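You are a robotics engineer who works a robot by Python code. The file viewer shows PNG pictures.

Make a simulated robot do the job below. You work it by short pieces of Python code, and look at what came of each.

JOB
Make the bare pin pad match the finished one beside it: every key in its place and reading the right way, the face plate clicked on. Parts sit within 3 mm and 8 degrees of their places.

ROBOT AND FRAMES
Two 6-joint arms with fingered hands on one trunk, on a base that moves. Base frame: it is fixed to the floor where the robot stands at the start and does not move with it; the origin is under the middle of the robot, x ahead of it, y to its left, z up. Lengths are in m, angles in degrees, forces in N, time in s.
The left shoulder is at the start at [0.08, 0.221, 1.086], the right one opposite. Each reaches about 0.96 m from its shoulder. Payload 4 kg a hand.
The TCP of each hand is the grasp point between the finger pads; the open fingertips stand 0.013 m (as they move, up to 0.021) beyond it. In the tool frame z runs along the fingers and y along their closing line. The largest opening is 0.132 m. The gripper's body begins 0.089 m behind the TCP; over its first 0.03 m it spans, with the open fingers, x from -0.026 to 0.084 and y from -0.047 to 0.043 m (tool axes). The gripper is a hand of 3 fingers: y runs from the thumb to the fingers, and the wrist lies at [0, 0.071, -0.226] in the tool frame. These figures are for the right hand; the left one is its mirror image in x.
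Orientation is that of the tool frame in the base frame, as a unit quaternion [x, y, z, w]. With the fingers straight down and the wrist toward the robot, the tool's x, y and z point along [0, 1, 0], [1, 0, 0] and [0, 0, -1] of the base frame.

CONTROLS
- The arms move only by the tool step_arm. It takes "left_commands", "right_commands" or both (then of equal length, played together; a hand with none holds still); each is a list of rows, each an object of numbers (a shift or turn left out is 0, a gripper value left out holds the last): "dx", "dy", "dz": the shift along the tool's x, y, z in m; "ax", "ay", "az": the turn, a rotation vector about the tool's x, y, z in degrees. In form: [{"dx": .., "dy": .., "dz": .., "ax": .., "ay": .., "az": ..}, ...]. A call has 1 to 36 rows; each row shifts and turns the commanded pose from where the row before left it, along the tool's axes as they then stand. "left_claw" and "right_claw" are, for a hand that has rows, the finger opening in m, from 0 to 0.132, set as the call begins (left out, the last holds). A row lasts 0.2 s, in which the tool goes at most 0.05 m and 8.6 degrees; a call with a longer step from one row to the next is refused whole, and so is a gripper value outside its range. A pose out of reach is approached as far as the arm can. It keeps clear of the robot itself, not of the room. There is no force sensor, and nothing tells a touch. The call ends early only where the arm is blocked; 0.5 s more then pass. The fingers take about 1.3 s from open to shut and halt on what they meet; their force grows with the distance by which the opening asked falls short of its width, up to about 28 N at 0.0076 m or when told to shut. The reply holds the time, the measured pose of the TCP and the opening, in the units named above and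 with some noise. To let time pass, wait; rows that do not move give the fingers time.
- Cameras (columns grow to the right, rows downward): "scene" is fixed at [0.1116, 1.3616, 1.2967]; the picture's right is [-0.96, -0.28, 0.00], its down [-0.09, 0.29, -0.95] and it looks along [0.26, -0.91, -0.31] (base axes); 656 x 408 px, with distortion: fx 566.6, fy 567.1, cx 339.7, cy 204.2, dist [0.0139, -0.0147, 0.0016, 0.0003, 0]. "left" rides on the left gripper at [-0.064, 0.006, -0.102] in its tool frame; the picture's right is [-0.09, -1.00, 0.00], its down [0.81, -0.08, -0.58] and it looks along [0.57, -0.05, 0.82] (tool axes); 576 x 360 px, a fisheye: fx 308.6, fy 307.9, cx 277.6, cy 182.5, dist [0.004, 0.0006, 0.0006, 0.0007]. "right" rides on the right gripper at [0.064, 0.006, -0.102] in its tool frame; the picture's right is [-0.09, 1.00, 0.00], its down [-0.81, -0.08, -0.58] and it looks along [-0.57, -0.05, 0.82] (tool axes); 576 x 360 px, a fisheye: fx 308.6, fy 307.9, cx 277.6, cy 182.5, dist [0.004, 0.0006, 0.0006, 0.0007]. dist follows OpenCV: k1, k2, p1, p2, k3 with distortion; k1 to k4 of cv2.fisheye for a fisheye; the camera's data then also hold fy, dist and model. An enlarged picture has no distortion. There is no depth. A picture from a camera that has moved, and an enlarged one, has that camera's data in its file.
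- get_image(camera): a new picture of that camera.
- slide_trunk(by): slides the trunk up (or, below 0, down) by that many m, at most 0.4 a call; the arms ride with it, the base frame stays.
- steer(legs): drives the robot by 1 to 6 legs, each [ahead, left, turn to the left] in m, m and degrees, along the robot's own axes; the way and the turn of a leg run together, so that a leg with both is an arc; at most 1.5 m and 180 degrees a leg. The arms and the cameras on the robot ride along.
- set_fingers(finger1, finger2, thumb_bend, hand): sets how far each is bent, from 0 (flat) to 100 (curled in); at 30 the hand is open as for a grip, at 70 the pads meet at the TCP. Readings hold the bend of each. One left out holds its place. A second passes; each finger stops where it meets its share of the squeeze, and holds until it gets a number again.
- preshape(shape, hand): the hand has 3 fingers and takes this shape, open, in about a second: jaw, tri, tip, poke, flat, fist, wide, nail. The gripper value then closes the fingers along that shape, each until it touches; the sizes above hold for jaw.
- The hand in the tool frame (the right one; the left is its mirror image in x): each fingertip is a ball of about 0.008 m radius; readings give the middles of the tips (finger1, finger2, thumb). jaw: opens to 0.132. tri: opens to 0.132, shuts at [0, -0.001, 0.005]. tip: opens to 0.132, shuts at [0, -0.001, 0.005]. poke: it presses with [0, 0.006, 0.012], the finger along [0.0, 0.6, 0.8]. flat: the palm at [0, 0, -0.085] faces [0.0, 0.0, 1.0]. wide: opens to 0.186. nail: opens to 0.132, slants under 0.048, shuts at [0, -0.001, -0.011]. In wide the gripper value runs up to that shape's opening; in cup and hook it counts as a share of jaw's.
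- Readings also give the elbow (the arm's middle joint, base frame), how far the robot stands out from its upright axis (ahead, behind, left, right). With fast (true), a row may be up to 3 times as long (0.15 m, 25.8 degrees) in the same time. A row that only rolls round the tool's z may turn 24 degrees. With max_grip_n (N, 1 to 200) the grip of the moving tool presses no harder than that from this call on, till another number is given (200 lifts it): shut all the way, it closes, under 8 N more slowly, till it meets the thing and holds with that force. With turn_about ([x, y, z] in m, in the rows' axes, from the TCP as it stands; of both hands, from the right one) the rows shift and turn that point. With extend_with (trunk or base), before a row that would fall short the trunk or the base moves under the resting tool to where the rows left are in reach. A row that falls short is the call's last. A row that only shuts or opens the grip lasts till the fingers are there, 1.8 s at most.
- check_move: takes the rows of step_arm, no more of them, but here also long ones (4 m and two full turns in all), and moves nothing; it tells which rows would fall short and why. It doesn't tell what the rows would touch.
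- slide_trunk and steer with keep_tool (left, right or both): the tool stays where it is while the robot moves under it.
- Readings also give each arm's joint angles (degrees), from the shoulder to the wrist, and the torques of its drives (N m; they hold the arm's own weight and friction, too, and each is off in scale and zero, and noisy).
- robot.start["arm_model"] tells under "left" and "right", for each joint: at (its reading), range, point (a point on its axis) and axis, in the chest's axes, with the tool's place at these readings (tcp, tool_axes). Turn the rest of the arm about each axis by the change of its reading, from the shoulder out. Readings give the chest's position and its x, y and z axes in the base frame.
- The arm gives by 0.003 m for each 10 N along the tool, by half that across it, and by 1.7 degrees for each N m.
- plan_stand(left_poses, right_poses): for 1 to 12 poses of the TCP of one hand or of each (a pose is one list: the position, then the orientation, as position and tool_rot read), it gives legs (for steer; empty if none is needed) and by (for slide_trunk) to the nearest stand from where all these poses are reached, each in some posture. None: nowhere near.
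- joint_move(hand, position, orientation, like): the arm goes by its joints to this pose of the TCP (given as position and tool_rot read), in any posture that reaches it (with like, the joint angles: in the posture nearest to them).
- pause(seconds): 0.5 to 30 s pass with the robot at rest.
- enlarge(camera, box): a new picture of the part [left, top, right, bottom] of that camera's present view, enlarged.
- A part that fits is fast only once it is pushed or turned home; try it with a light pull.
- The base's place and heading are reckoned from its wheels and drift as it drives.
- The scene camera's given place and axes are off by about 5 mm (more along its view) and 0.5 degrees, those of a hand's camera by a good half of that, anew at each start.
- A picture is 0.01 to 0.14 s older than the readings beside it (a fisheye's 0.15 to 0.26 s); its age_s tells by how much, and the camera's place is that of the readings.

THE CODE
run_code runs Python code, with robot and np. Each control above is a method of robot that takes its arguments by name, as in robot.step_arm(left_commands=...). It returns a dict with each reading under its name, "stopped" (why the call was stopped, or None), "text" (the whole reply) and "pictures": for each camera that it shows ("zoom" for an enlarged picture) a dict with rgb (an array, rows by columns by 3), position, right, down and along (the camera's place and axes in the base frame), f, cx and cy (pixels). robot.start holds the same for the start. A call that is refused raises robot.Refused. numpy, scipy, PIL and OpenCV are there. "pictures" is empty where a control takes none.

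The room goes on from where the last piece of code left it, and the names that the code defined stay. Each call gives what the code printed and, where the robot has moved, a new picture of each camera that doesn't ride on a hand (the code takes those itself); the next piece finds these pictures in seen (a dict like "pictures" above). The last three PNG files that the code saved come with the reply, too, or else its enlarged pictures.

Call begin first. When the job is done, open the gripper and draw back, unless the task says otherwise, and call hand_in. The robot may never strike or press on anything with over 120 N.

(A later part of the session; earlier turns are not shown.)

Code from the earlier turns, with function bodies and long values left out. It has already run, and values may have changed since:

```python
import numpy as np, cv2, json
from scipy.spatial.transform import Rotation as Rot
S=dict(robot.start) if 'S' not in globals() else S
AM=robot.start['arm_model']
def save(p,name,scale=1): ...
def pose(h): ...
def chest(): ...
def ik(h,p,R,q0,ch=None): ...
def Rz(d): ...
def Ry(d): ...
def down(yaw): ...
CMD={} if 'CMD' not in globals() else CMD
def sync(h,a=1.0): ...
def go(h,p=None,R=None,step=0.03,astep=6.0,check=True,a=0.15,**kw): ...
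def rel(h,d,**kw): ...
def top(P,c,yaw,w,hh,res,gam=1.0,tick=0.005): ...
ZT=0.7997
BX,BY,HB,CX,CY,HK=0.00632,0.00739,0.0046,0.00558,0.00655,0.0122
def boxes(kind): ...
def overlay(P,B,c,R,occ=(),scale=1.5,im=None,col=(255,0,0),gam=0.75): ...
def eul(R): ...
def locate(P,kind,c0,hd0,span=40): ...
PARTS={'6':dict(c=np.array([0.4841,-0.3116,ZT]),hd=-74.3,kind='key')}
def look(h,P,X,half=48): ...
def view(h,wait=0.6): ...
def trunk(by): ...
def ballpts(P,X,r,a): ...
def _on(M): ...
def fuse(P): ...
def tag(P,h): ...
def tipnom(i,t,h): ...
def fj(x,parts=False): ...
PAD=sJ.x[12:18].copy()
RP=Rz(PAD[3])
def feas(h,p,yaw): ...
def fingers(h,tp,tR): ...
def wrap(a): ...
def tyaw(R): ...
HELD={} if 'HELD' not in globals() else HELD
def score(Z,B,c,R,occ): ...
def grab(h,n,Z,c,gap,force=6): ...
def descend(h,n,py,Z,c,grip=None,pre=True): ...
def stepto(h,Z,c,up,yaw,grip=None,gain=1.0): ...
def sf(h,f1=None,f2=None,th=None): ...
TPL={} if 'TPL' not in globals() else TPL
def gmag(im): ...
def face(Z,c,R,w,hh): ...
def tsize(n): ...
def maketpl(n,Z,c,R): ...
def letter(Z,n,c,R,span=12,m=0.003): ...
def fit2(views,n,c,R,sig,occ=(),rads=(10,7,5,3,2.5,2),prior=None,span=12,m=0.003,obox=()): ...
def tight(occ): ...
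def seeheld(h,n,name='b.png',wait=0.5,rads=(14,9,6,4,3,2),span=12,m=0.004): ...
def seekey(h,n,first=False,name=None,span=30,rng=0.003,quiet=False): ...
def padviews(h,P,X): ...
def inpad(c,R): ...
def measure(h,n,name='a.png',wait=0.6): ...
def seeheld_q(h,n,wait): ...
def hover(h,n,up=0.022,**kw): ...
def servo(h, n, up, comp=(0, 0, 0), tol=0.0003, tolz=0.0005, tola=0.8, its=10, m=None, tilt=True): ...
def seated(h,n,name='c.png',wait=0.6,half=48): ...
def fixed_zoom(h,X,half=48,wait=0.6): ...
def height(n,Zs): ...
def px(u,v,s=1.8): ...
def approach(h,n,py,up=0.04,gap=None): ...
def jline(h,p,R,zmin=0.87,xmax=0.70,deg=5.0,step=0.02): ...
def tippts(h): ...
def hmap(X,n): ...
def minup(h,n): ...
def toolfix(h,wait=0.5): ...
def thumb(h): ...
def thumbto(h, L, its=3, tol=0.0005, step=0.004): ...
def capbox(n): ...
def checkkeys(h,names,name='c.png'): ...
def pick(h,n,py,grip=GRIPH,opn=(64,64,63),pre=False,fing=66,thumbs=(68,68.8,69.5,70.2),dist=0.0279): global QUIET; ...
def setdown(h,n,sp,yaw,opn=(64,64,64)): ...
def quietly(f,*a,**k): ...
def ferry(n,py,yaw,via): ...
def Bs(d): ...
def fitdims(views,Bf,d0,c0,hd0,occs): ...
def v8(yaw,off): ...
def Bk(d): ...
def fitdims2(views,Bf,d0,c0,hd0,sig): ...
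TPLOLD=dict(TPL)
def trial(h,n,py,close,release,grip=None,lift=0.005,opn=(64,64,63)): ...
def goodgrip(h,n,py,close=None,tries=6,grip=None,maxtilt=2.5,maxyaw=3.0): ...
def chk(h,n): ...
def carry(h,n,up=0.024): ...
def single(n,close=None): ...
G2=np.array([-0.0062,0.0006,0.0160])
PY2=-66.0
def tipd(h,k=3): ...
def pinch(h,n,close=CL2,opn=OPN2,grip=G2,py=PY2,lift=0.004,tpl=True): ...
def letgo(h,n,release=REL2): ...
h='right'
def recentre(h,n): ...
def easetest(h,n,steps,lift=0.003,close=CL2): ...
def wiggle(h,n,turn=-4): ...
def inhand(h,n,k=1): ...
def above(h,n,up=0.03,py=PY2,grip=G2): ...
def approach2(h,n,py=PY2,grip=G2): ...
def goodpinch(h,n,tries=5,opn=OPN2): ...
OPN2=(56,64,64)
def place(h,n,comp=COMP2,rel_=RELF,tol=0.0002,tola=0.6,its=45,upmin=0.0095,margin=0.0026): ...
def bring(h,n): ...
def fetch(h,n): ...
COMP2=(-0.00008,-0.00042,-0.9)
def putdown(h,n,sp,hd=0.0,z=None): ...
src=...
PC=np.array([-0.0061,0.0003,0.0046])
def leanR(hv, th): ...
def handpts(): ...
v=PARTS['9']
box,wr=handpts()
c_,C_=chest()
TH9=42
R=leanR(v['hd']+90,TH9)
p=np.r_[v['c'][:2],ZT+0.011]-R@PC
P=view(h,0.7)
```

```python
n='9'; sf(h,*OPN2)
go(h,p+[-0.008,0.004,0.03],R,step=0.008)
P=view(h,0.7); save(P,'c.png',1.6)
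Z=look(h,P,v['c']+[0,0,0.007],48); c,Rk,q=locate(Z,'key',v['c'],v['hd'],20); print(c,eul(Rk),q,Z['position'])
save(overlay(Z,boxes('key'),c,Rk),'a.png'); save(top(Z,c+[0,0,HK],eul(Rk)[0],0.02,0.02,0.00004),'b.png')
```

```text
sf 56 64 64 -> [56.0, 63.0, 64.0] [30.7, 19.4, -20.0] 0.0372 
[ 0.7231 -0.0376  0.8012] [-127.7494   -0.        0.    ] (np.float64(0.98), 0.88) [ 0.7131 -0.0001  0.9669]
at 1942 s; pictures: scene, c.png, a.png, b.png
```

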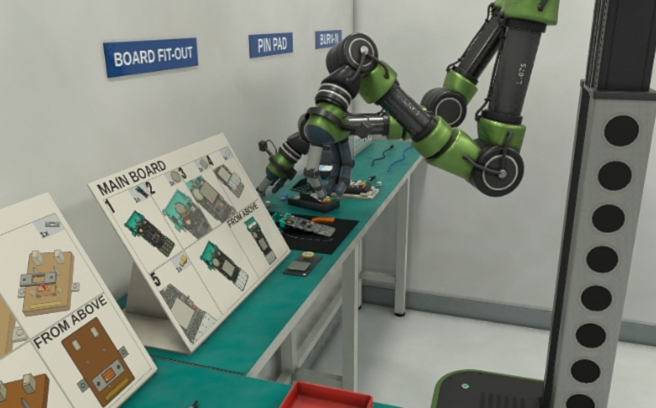

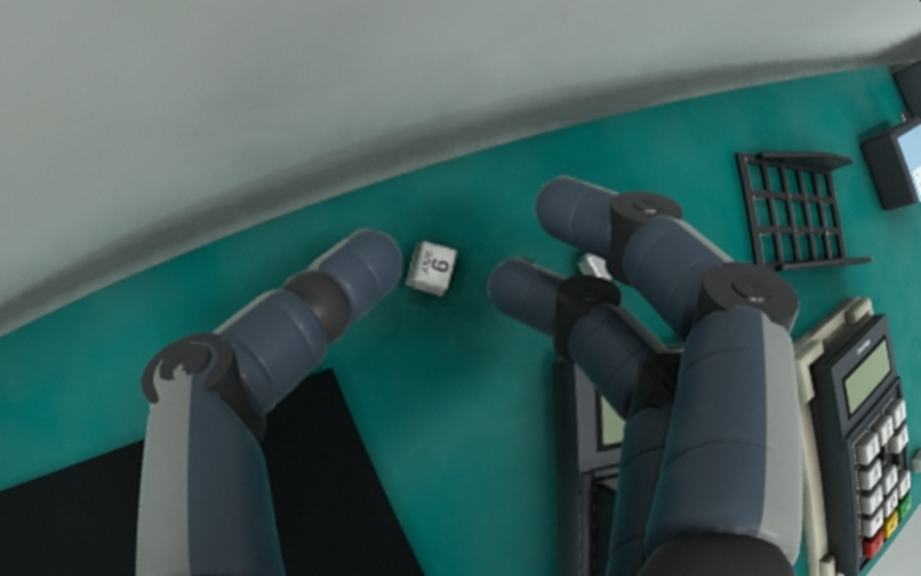

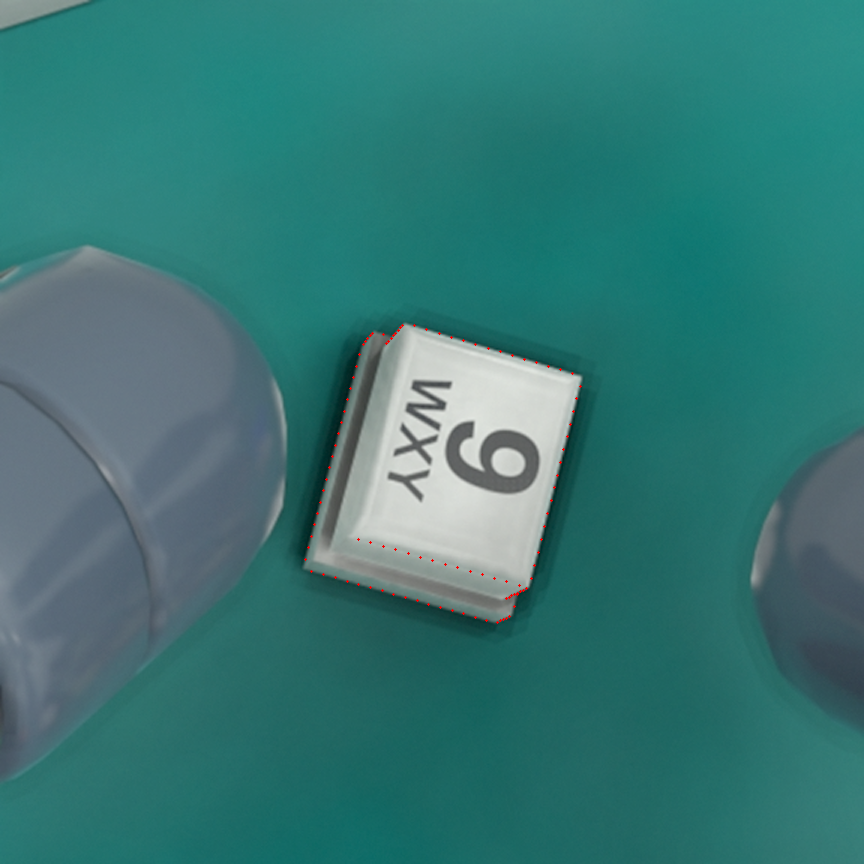

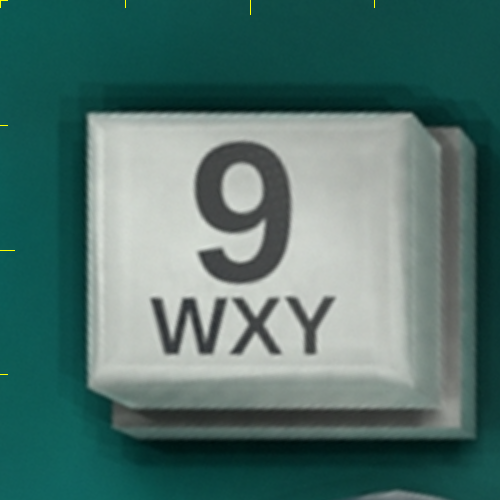

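```python
src='''
def leanstep(h,Z,c,hv,th,up,gain=1.0,hgt=0.0116):
    R=leanR(hv,th); d=(c+[0,0,hgt+up]-R@PC)-Z['tp']; dR=Rot.from_rotvec(gain*Rot.from_matrix(R@Z['tR'].T).as_rotvec()).as_matrix()
    go(h,CMD[h][0]+gain*d,dR@CMD[h][1],step=0.004,a=0,check=False)
def leanerr(Z,c,hv,hgt=0.0116): return Rz(-hv)@(Z['tp']+Z['tR']@PC-c-[0,0,hgt])
'''
open('lib19.py','a').write(src); exec(src)
v.update(c=np.r_[c[:2],ZT],hd=eul(Rk)[0]); maketpl(n,Z,c,Rk)
OPN9=(56,65.0,65.5); sf(h,*OPN9)
Z,c,loc,q=seekey(h,n,False,'a.png')
for up in (0.016,0.007,0.003):
    leanstep(h,Z,c,v['hd']+90,TH9,up); Z,c,loc,q=seekey(h,n,False,'a.png'); assert q['inl']>0.55; print(leanerr(Z,c,v['hd']+90)*1e3)
for it in range(6):
    leanstep(h,Z,c,v['hd']+90,TH9,0,0.75); Z,c,loc,q=seekey(h,n,False,'a.png'); assert q['inl']>0.5; e=leanerr(Z,c,v['hd']+90); print(e*1e3,(Z['tp'][2]-CMD[h][0][2])*1e3)
    if abs(e[0])<0.0005 and abs(e[1])<0.0008 and abs(e[2])<0.0005: break
print(S[h+'_joint angles'],(Z['tp']+box@Z['tR'].T)[:,0].max())
```

```text
sf 56 65.0 65.5 -> [56.0, 65.0, 65.0] [30.7, 17.6, -18.0] 0.035 
  9 at [ 0.7232 -0.0377  0.801 ] hd -127.8 in tool [-25.94  -7.97  41.21] rel yaw 18.3 inl 0.87 180
  9 at [ 0.7218 -0.0383  0.8007] hd -127.7 in tool [-23.05  -7.07  23.8 ] rel yaw 18.3 inl 1.0 163
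[ 1.0287  0.2077 15.0238]
  9 at [ 0.7226 -0.0389  0.8011] hd -127.7 in tool [-17.59  -5.86  19.04] rel yaw 18.1 inl 1.0 164
[-0.1612 -0.8816  7.8379]
  9 at [ 0.7219 -0.0382  0.8009] hd -127.7 in tool [-14.61  -3.64  15.37] rel yaw 18.8 inl 1.0 163
[-0.2246 -0.1478  2.6814]
  9 at [ 0.7228 -0.0383  0.8011] hd -127.8 in tool [-14.15  -2.07  14.44] rel yaw 18.3 inl 0.85 192
[-0.3947  1.1242  1.2825] 0.46857826760515753
  9 at [ 0.7231 -0.039   0.8015] hd -127.8 in tool [-13.95  -2.14  13.44] rel yaw 18.3 inl 0.85 192
[0.1602 0.988  0.43  ] 0.9802577365144449
  9 at [ 0.7221 -0.0389  0.8011] hd -127.8 in tool [-12.68  -2.75  13.58] rel yaw 18.3 inl 0.99 163
[-0.6162 -0.1054 -0.0743] 0.39840045481764896
  9 at [ 0.7218 -0.0381  0.8016] hd -127.8 in tool [-14.03  -2.82  12.83] rel yaw 18.3 inl 1.0 163
[0.816  0.3886 0.2147] 1.0489457954280246
  9 at [ 0.722  -0.0386  0.8015] hd -127.8 in tool [-13.23  -2.93  13.43] rel yaw 18.3 inl 0.99 163
[-0.0945 -0.0437  0.2009] 1.1011009220516232
[-22.9, 27.7, 0.0, 55.8, 0.8, -41.5, 112.6] 0.7585672410476039
at 1953 s; pictures: scene, a.png
```

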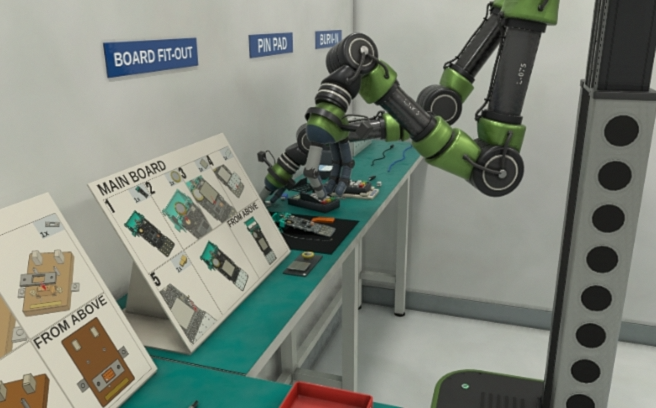

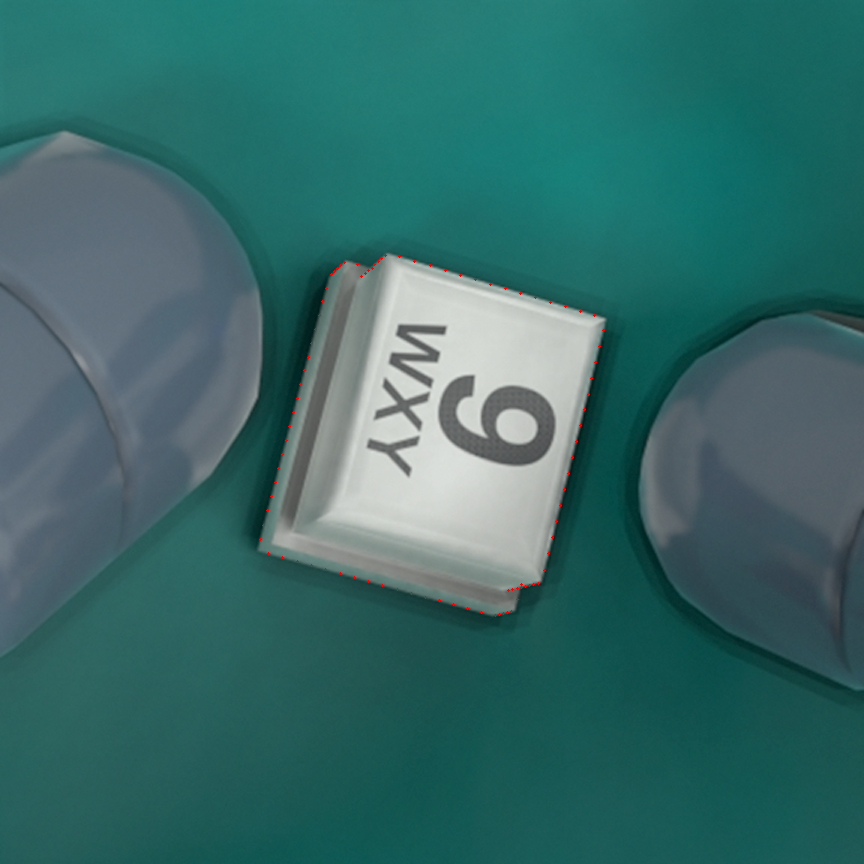

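```python
maketpl(n,Z,c,Rz(v['hd'])); HELD[h]=(Z['tR'].T@(c-Z['tp']),Z['tR'].T@Rz(v['hd'])); l0=HELD[h][0]; print(l0*1e3)
sf(h,None,66.6,66.6); sf(h,None,68.0,68.5)
rel(h,[0,0,0.005],step=0.002); print(tipd(h))
P,Zh,c1,R1,q1=seeheld(h,n,'b.png'); print((c1[2]-ZT)*1e3)
```

```text
[-13.2271  -2.932   13.4335]
  sf None 66.6 66.6 -> [56.0, 66.0, 67.0] [30.7, 13.3, -15.6] 0.033 
  sf None 68.0 68.5 -> [56.0, 68.0, 68.0] [30.7, 11.9, -12.6] 0.0303 
[ 11.9 -12.6]
  held 9 [-13.03  -3.4   13.4 ] hd,pitch,roll [-128.8    0.7   -0.1] inl 0.87 131 ncc 0.97 sd [0.06 0.1  0.28 0.41 0.33 0.22]
5.728925713575972
at 1957 s; pictures: scene, b.png
```

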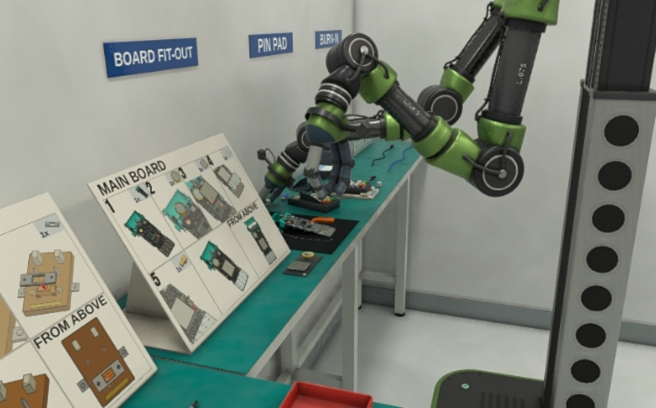

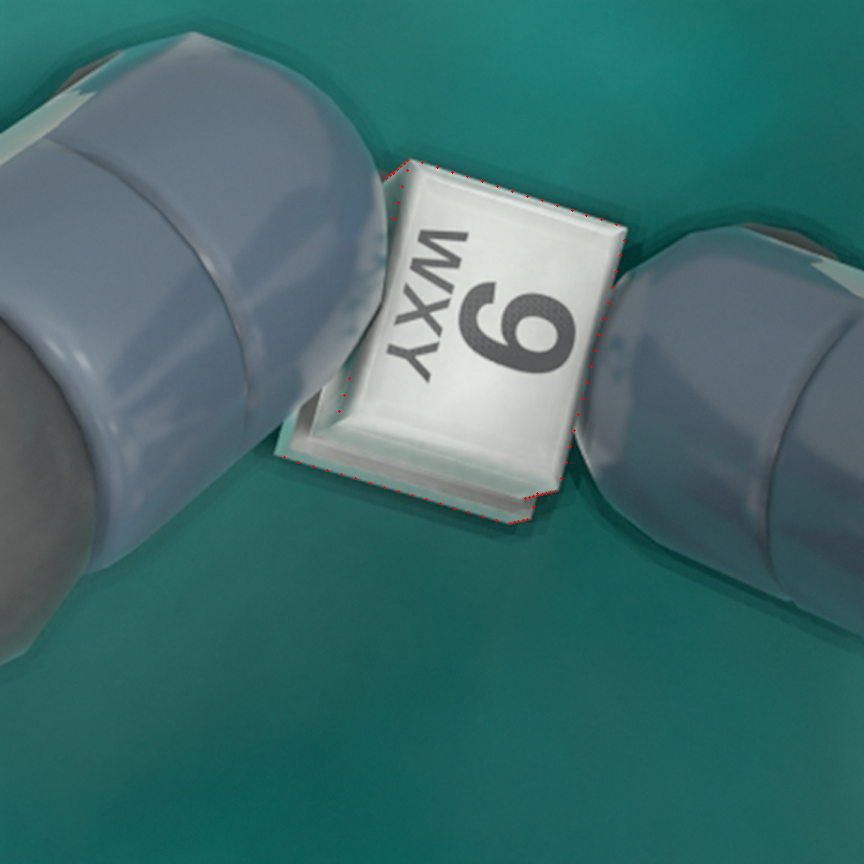

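```python
cl,Rl=HELD[h]
for d in (40,60,75,90,110):
    R=Rz(d)@CMD[h][1]; p=np.array([0.474,-0.095,ZT])-R@cl; q,e=ik(h,p,R,S[h+'_joint angles']); print(d,np.round(q),round(e,4),'box',(p+box@R.T).min(0),(p+box@R.T).max(0))
rel(h,[-0.01,0.008,0.02],step=0.003); chk(h,n)
R=CMD[h][1]; go(h,np.array([0.68,-0.012,ZT+0.05])-R@cl,step=0.006); chk(h,n)
go(h,np.array([0.50,-0.005,ZT+0.05])-R@cl,step=0.01); chk(h,n); print(S[h+'_joint angles'])
```

```text
40 [-12. -17.   0. 109.  35. -68.  56.] 0.0 box [ 0.3624 -0.1463  0.8579] [ 0.4858 -0.0169  0.9715]
60 [ -3. -13.   0. 106.  42. -86.  33.] 0.0 box [ 0.3589 -0.171   0.8579] [ 0.4862 -0.028   0.9715]
75 [  1.  -8.   0. 102.  42. -99.  20.] 0.0 box [ 0.3654 -0.1836  0.8579] [ 0.4855 -0.0417  0.9715]
90 [   2.   -3.    0.   96.   40. -110.    6.] 0.0 box [ 0.3793 -0.1902  0.8579] [ 0.484  -0.0591  0.9715]
110 [   2.    2.    0.   90.   33. -115.  -12.] 0.0213 box [ 0.3883 -0.1897  0.8579] [ 0.5005 -0.0849  0.9715]
  held 9 [-13.1   -3.45  13.52] hd,pitch,roll [-128.6    0.8   -0.1] inl 0.86 131 ncc 0.97 sd [0.06 0.11 0.29 0.42 0.33 0.22]
  held 9 [-13.11  -3.47  13.55] hd,pitch,roll [-128.6    0.8   -0.1] inl 0.84 131 ncc 0.97 sd [0.06 0.11 0.29 0.43 0.34 0.23]
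  held 9 [-13.09  -3.51  13.53] hd,pitch,roll [-128.7    1.    -0.1] inl 0.86 130 ncc 0.97 sd [0.07 0.13 0.31 0.48 0.4  0.23]
[-41.2, -1.6, 0.0, 103.7, -13.1, -62.1, 133.1]
at 1967 s; pictures: scene, b.png
```

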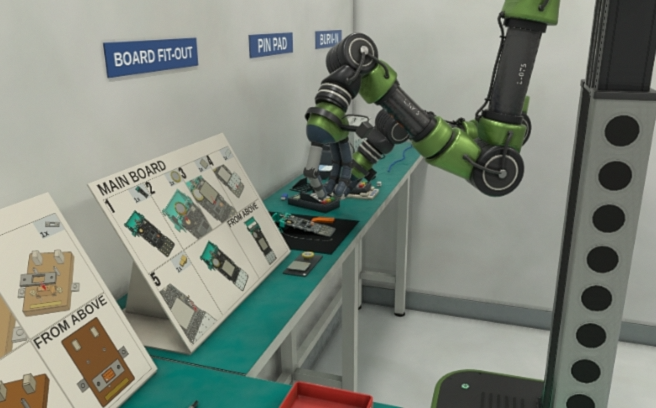

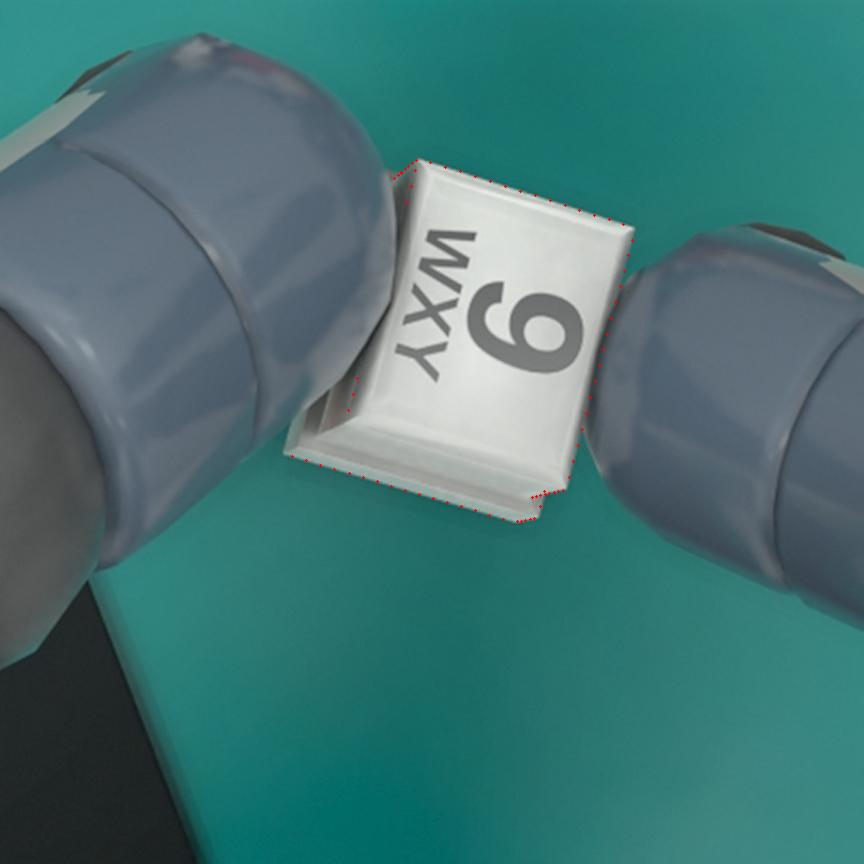

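```python
R0=CMD[h][1]; a=np.array([0.50,-0.005,ZT+0.05]); b=np.array([0.474,-0.095,ZT+0.035])
for s in (0.25,0.5,0.75,1.0):
    R=Rz(80*s)@R0; go(h,a+(b-a)*s-R@cl,R,step=0.008,astep=3)
P,Z,c,Rk,q=seeheld(h,n); assert q['ncc']>0.6
go(h,CMD[h][0]+np.r_[b[:2],ZT+0.007]-c,step=0.005,a=0,check=False); P,Z,c,Rk,q=seeheld(h,n); print(c[2]-ZT)
rel(h,[0,0,ZT+0.003-c[2]],step=0.002); P,Z,c,Rk,q=seeheld(h,n); print(c[2]-ZT)
PARTS[n].update(c=np.r_[c[:2],ZT],hd=eul(Rk)[0]); sf(h,None,65,None); sf(h,None,64,65.5)
Z,c,loc,q=seekey(h,n,True,'c.png',span=14)
```

```text
held 9 [-13.17  -3.53  13.68] hd,pitch,roll [-48.2   1.6   0. ] inl 0.85 127 ncc 0.96 sd [0.11 0.08 0.3  0.44 0.42 0.24]
  held 9 [-13.2   -3.54  13.74] hd,pitch,roll [-48.2   1.8   0. ] inl 0.89 126 ncc 0.96 sd [0.11 0.08 0.3  0.42 0.4  0.23]
0.005308617952173855
  held 9 [-13.22  -3.53  13.75] hd,pitch,roll [-48.2   1.6   0. ] inl 0.88 126 ncc 0.96 sd [0.11 0.08 0.3  0.42 0.4  0.23]
0.004223697950289429
  sf None 65 None -> [56.0, 65.0, 68.0] [30.7, 16.6, -13.8] 0.0305 
  sf None 64 65.5 -> [56.0, 64.0, 65.0] [30.7, 18.1, -17.7] 0.0346 
  9 at [ 0.4762 -0.0953  0.8011] hd -46.4 in tool [-16.05  -3.67  17.16] rel yaw 17.1 inl 1.0 163
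at 1981 s; pictures: scene, b.png, c.png
```

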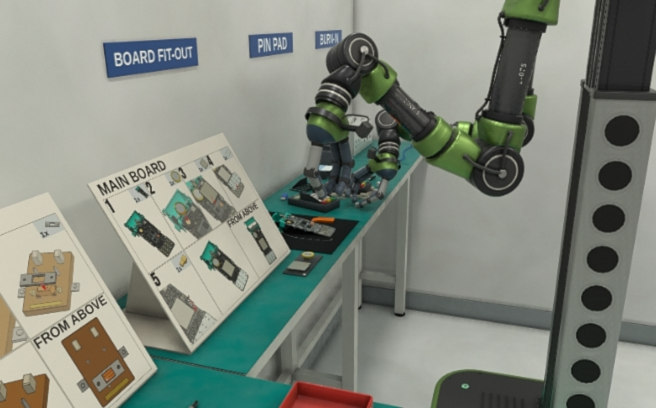

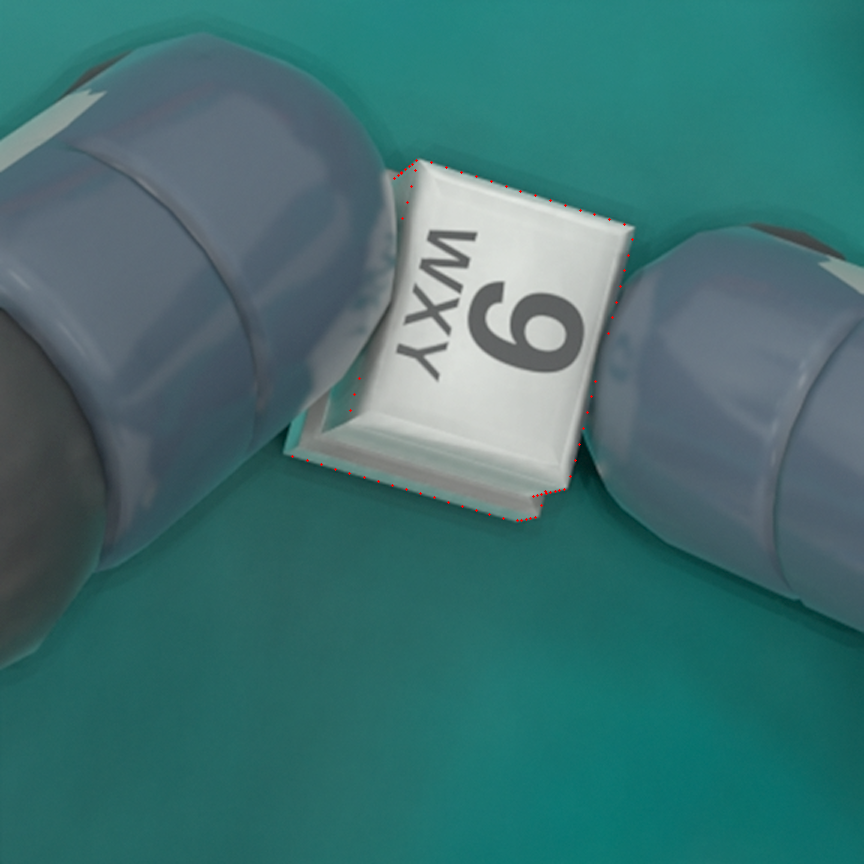

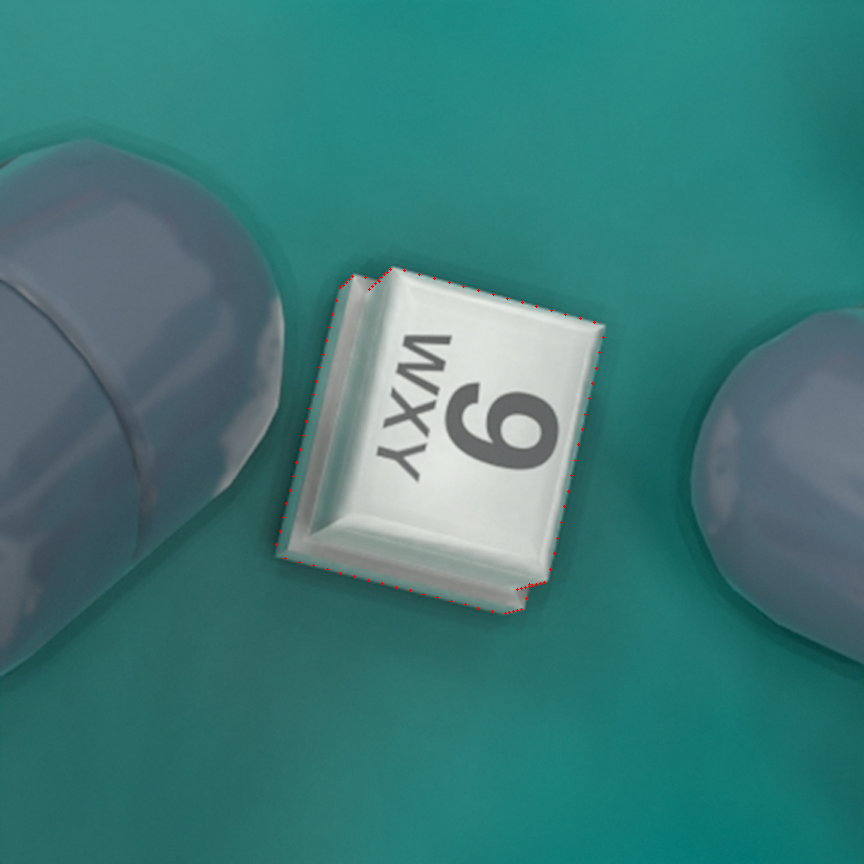

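```python
rel(h,[0,0,0.03],step=0.005); trunk(0.11); go('left',CMD['left'][0]+[0,0,-0.05],step=0.03)
v=PARTS[n]; R=down(v['hd']+PY2); go(h,v['c']-R@G2+[0,0,0.07],R,step=0.015,astep=5)
sf(h,*OPN2); above(h,n,0.03); approach2(h,n); g=goodpinch(h,n,opn=OPN2); print(S['chest position'],S[h+'_joint angles'])
```

```text
sf 56 64 64 -> [56.0, 64.0, 63.0] [30.7, 18.1, -19.1] 0.0365 
  9 at [ 0.4767 -0.0948  0.8018] hd -46.4 in tool [-4.81  0.65 45.69] rel yaw -65.8 inl 0.93 227
  9 at [ 0.4761 -0.0952  0.8011] hd -46.4 in tool [-6.96  0.33 30.38] rel yaw -66.3 inl 0.94 228
  9 at [ 0.4764 -0.0949  0.8011] hd -46.4 in tool [-5.65 -0.46 21.61] rel yaw -66.0 inl 0.93 228
  pinch 9 before [-6.   0.8 16.2] tips [ 13.6 -13.6] D 27.2 held [-6.3 -0.5 16.4] ypr [-0.7 -0.3 -0.1] 0.93 0.99 up 2.7
[0.0022, 0.0005, 1.51] [-8.9, 1.0, 0.0, 80.6, 37.7, -63.5, 109.3]
at 2008 s; pictures: scene, a.png, b.png
```

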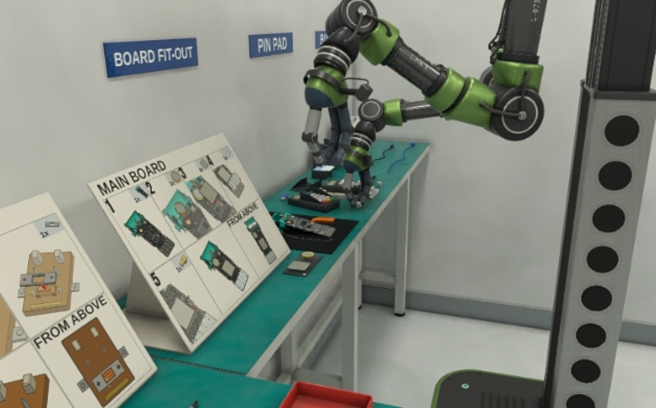

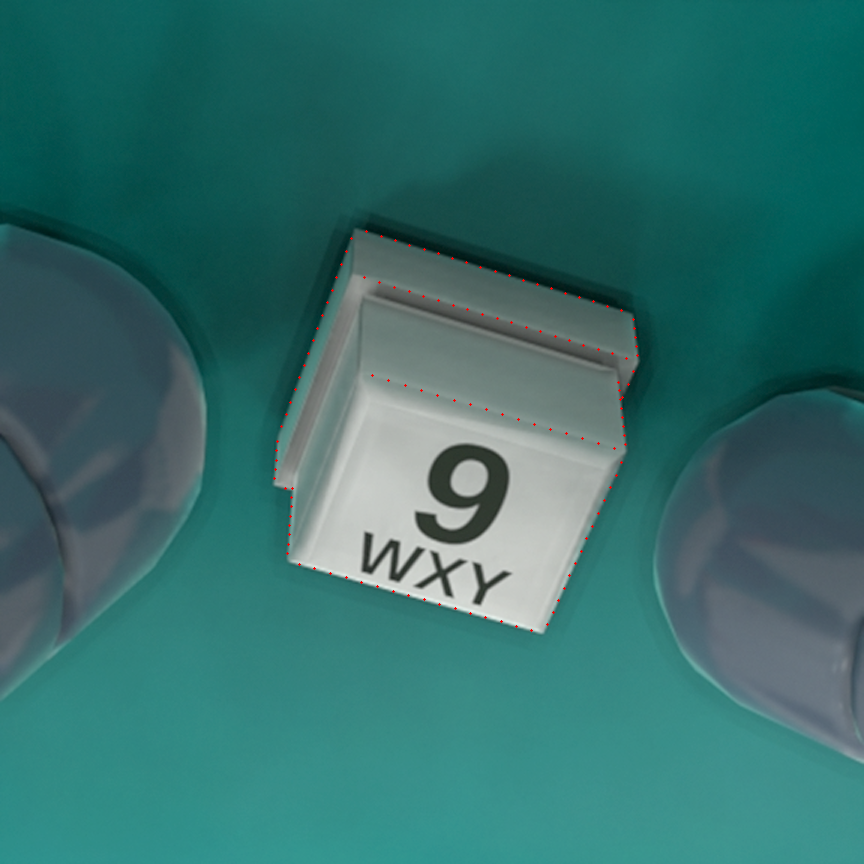

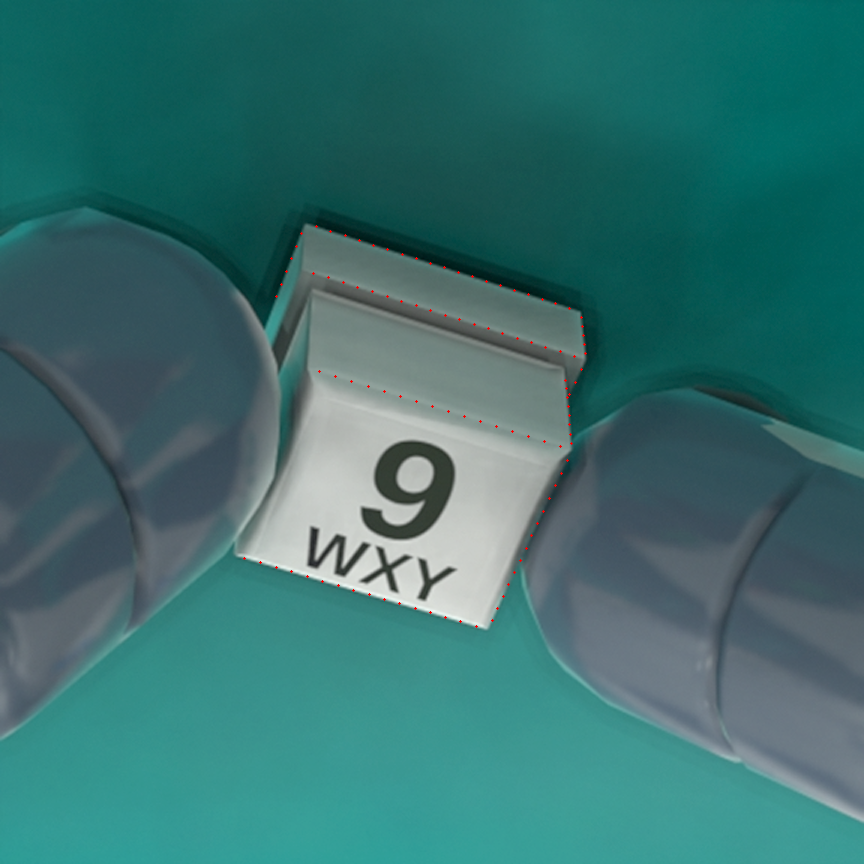

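```python
bring(h,n); Z=place(h,n,comp=COMP2,margin=0.0033,tol=0.0002)
```

```text
held 9 [-6.4  -0.55 16.62] hd,pitch,roll [-47.   -0.3  -0.1] inl 0.91 187 ncc 0.99 sd [0.12 0.06 0.22 0.25 0.31 0.28]
  held 9 [-6.26 -0.49 16.47] hd,pitch,roll [-1.2 -0.1  0.1] inl 0.94 187 ncc 0.98 sd [0.12 0.06 0.23 0.27 0.3  0.28]
  tips touch at 9.8, release at 13.1; 14 looks
  9 off cell [-0.5   0.44 13.12] ypr [-1.  -0.1  0.1] | key [-6.3 -0.5 16.6] 0.94 0.98 | pad 0.83 187 [0.04 0.08 0.18] [-0.5  0.5 -0.6]
  9 off cell [-0.41  0.27 12.75] ypr [-0.9 -0.3  0.1] | key [-6.3 -0.5 16.6] 0.89 0.98 | pad 0.94 189 [0.04 0.08 0.13] [-0.  -0.1  0.2]
  sf None 65.0 None -> [56.0, 65.0, 66.0] [30.7, 15.8, -13.6] 0.0322 
  9 top face as if seated: off [-0.08 -0.1 ] yaw 0.2 ncc 0.98 | pad 0.92 184
at 2034 s; pictures: scene, b.png, a.png, c.png
```

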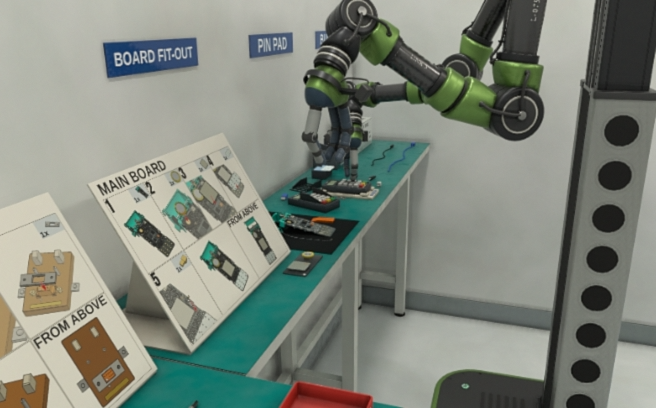

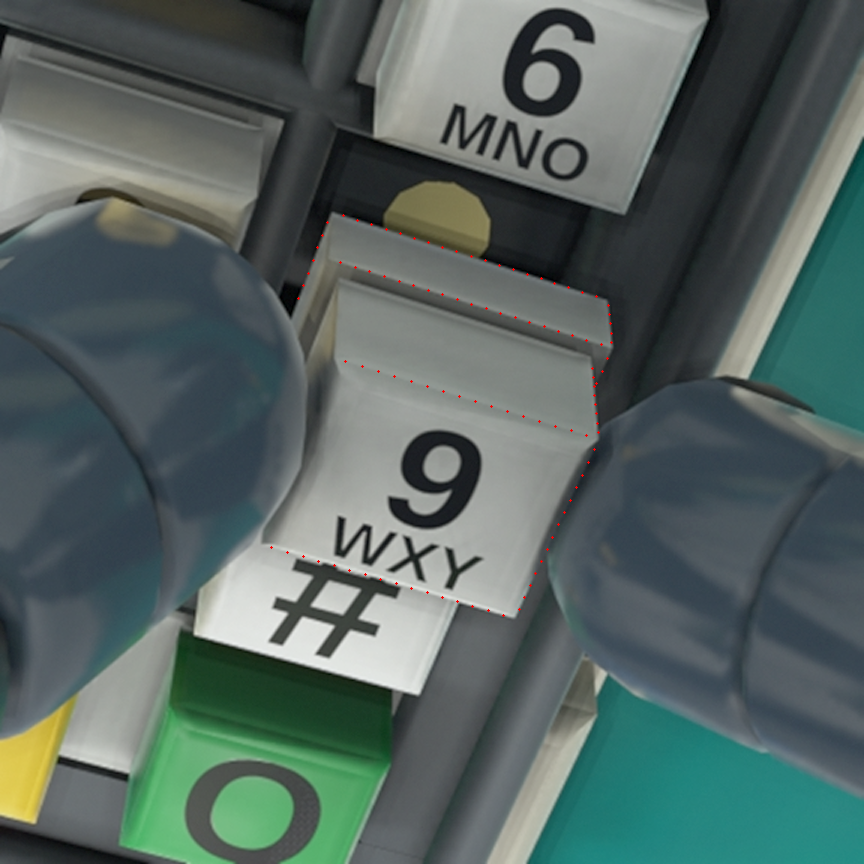

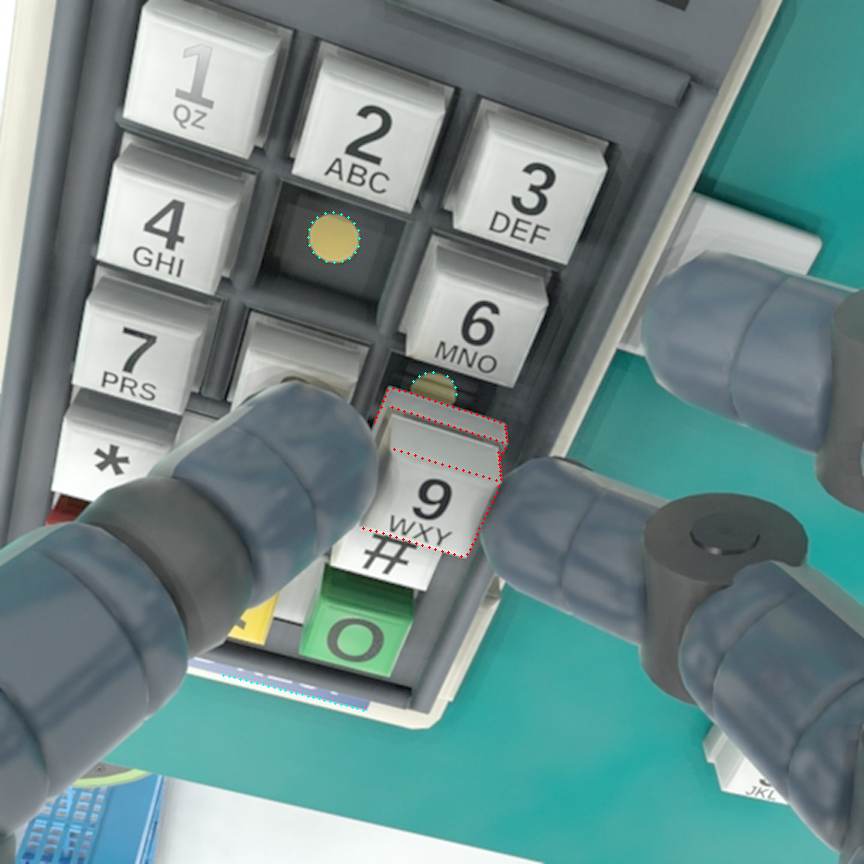

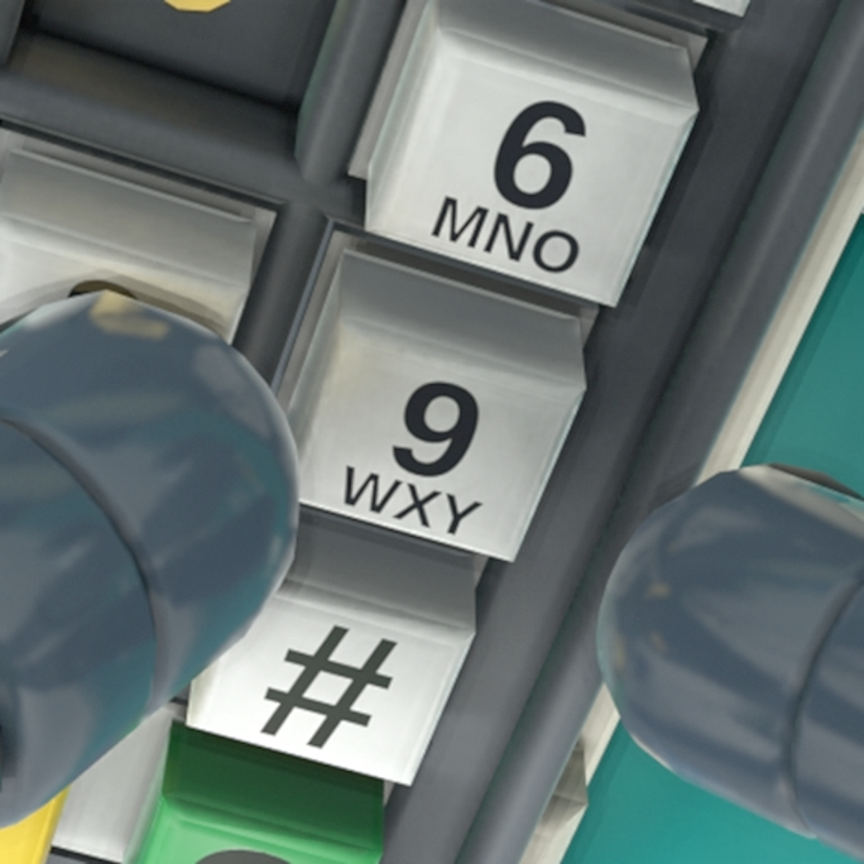

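```python
n='5'; g=fetch(h,n); bring(h,n); m=measure(h,n); m,ok=servo(h,n,0.018,COMP2,tol=0.0009,tolz=0.0012,tola=1.0,m=m)
for i in range(2): m=measure(h,n)
```

```text
sf 56 64 64 -> [56.0, 64.0, 64.0] [30.7, 18.5, -19.2] 0.0359 
  5 at [ 0.4662 -0.3188  0.8008] hd 1.4 in tool [-9.24  0.39 44.98] rel yaw -66.1 inl 0.95 228
  5 at [ 0.4664 -0.3194  0.801 ] hd 1.5 in tool [-5.66  0.71 30.23] rel yaw -66.1 inl 0.98 227
  5 at [ 0.4659 -0.3194  0.8014] hd 1.4 in tool [-5.28  0.13 22.98] rel yaw -66.1 inl 0.98 228
  pinch 5 before [-6.6  0.9 16.5] tips [ 12.4 -13.2] D 25.6 held [-6.3 -0.2 16.5] ypr [-0.9 -0.2 -0.1] 0.98 0.98 up 2.1
  held 5 [-6.33 -0.2  16.6 ] hd,pitch,roll [ 0.6 -0.3 -0.3] inl 0.98 174 ncc 0.98 sd [0.11 0.07 0.22 0.27 0.28 0.28]
  held 5 [-6.28 -0.2  16.57] hd,pitch,roll [-1.5  0.3  0.1] inl 0.82 173 ncc 0.97 sd [0.14 0.07 0.28 0.29 0.31 0.31]
  5 off cell [ 0.05  1.46 23.43] ypr [-0.1  0.3  0.1] | key [-6.3 -0.2 16.6] 0.83 0.97 | pad 0.98 245 [0.06 0.09 0.14] [-0.4 -0.3  0.2]
  5 off cell [-0.28 -1.05 18.01] ypr [-0.7  0.1  0.3] | key [-6.4 -0.2 16.8] 0.92 0.98 | pad 1.0 229 [0.06 0.08 0.15] [0.2 0.9 0.6]
  5 off cell [-0.74  0.74 18.62] ypr [-0.4  0.1  0.1] | key [-6.3 -0.2 16.6] 0.93 0.97 | pad 0.99 235 [0.06 0.08 0.15] [-0.   0.4  0.2]
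  5 off cell [-0.8   0.76 18.48] ypr [-0.6  0.2  0.2] | key [-6.3 -0.2 16.7] 0.92 0.97 | pad 1.0 235 [0.06 0.08 0.15] [-0.   0.4  0.2]
  5 off cell [-0.79  0.75 18.49] ypr [-0.6  0.1  0.2] | key [-6.4 -0.2 16.7] 0.91 0.97 | pad 1.0 233 [0.06 0.08 0.15] [-0.1  0.4  0.2]
at 2063 s; pictures: scene, b.png, a.png
```

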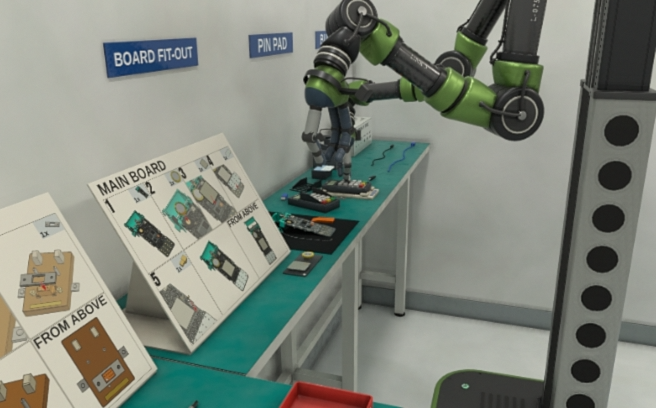

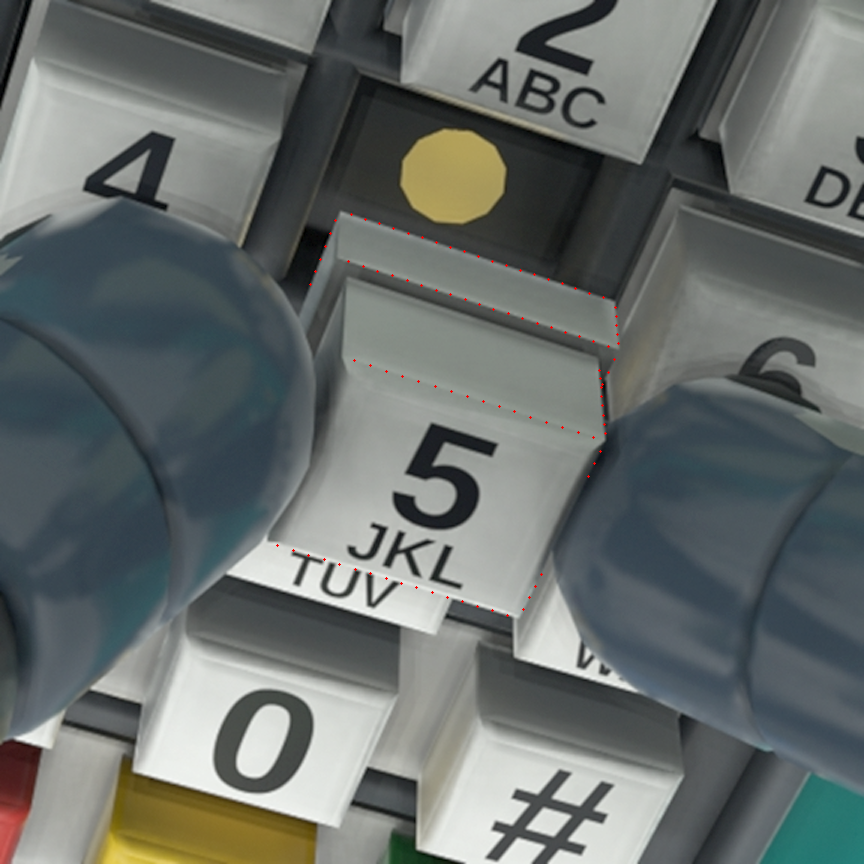

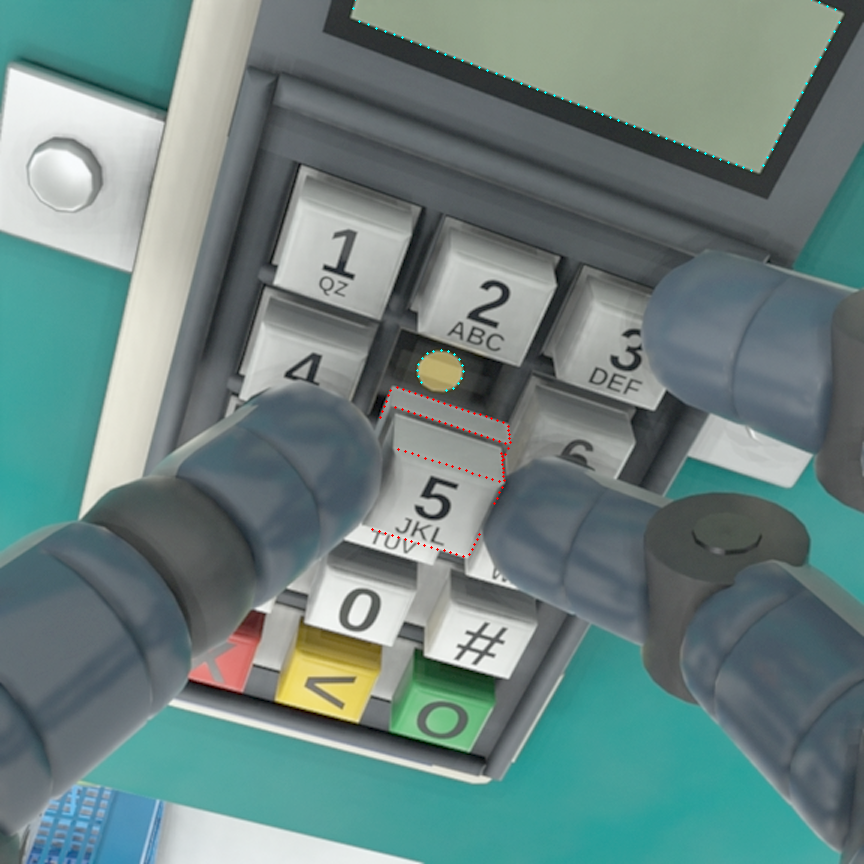

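```python
Z=place(h,n,comp=COMP2,margin=0.0033,tol=0.0002)
```

```text
tips touch at 9.9, release at 13.2; 19 looks
  5 off cell [-1.15 -0.02 13.84] ypr [-1.2  0.2  0.3] | key [-6.3 -0.2 16.6] 0.95 0.97 | pad 0.98 223 [0.06 0.07 0.15] [ 0.1 -0.1  0.1]
  5 off cell [-0.23  0.19 13.04] ypr [-1.1  0.1  0.2] | key [-6.3 -0.2 16.7] 0.93 0.97 | pad 1.0 219 [0.05 0.07 0.15] [0.3 0.7 0.2]
  sf None 65.0 None -> [56.0, 65.0, 67.0] [30.7, 16.3, -13.2] 0.0315 
  5 top face as if seated: off [ 3.03 -0.21] yaw 4.8 ncc 0.55 | pad 1.0 236
at 2086 s; pictures: scene, b.png, a.png, c.png
```

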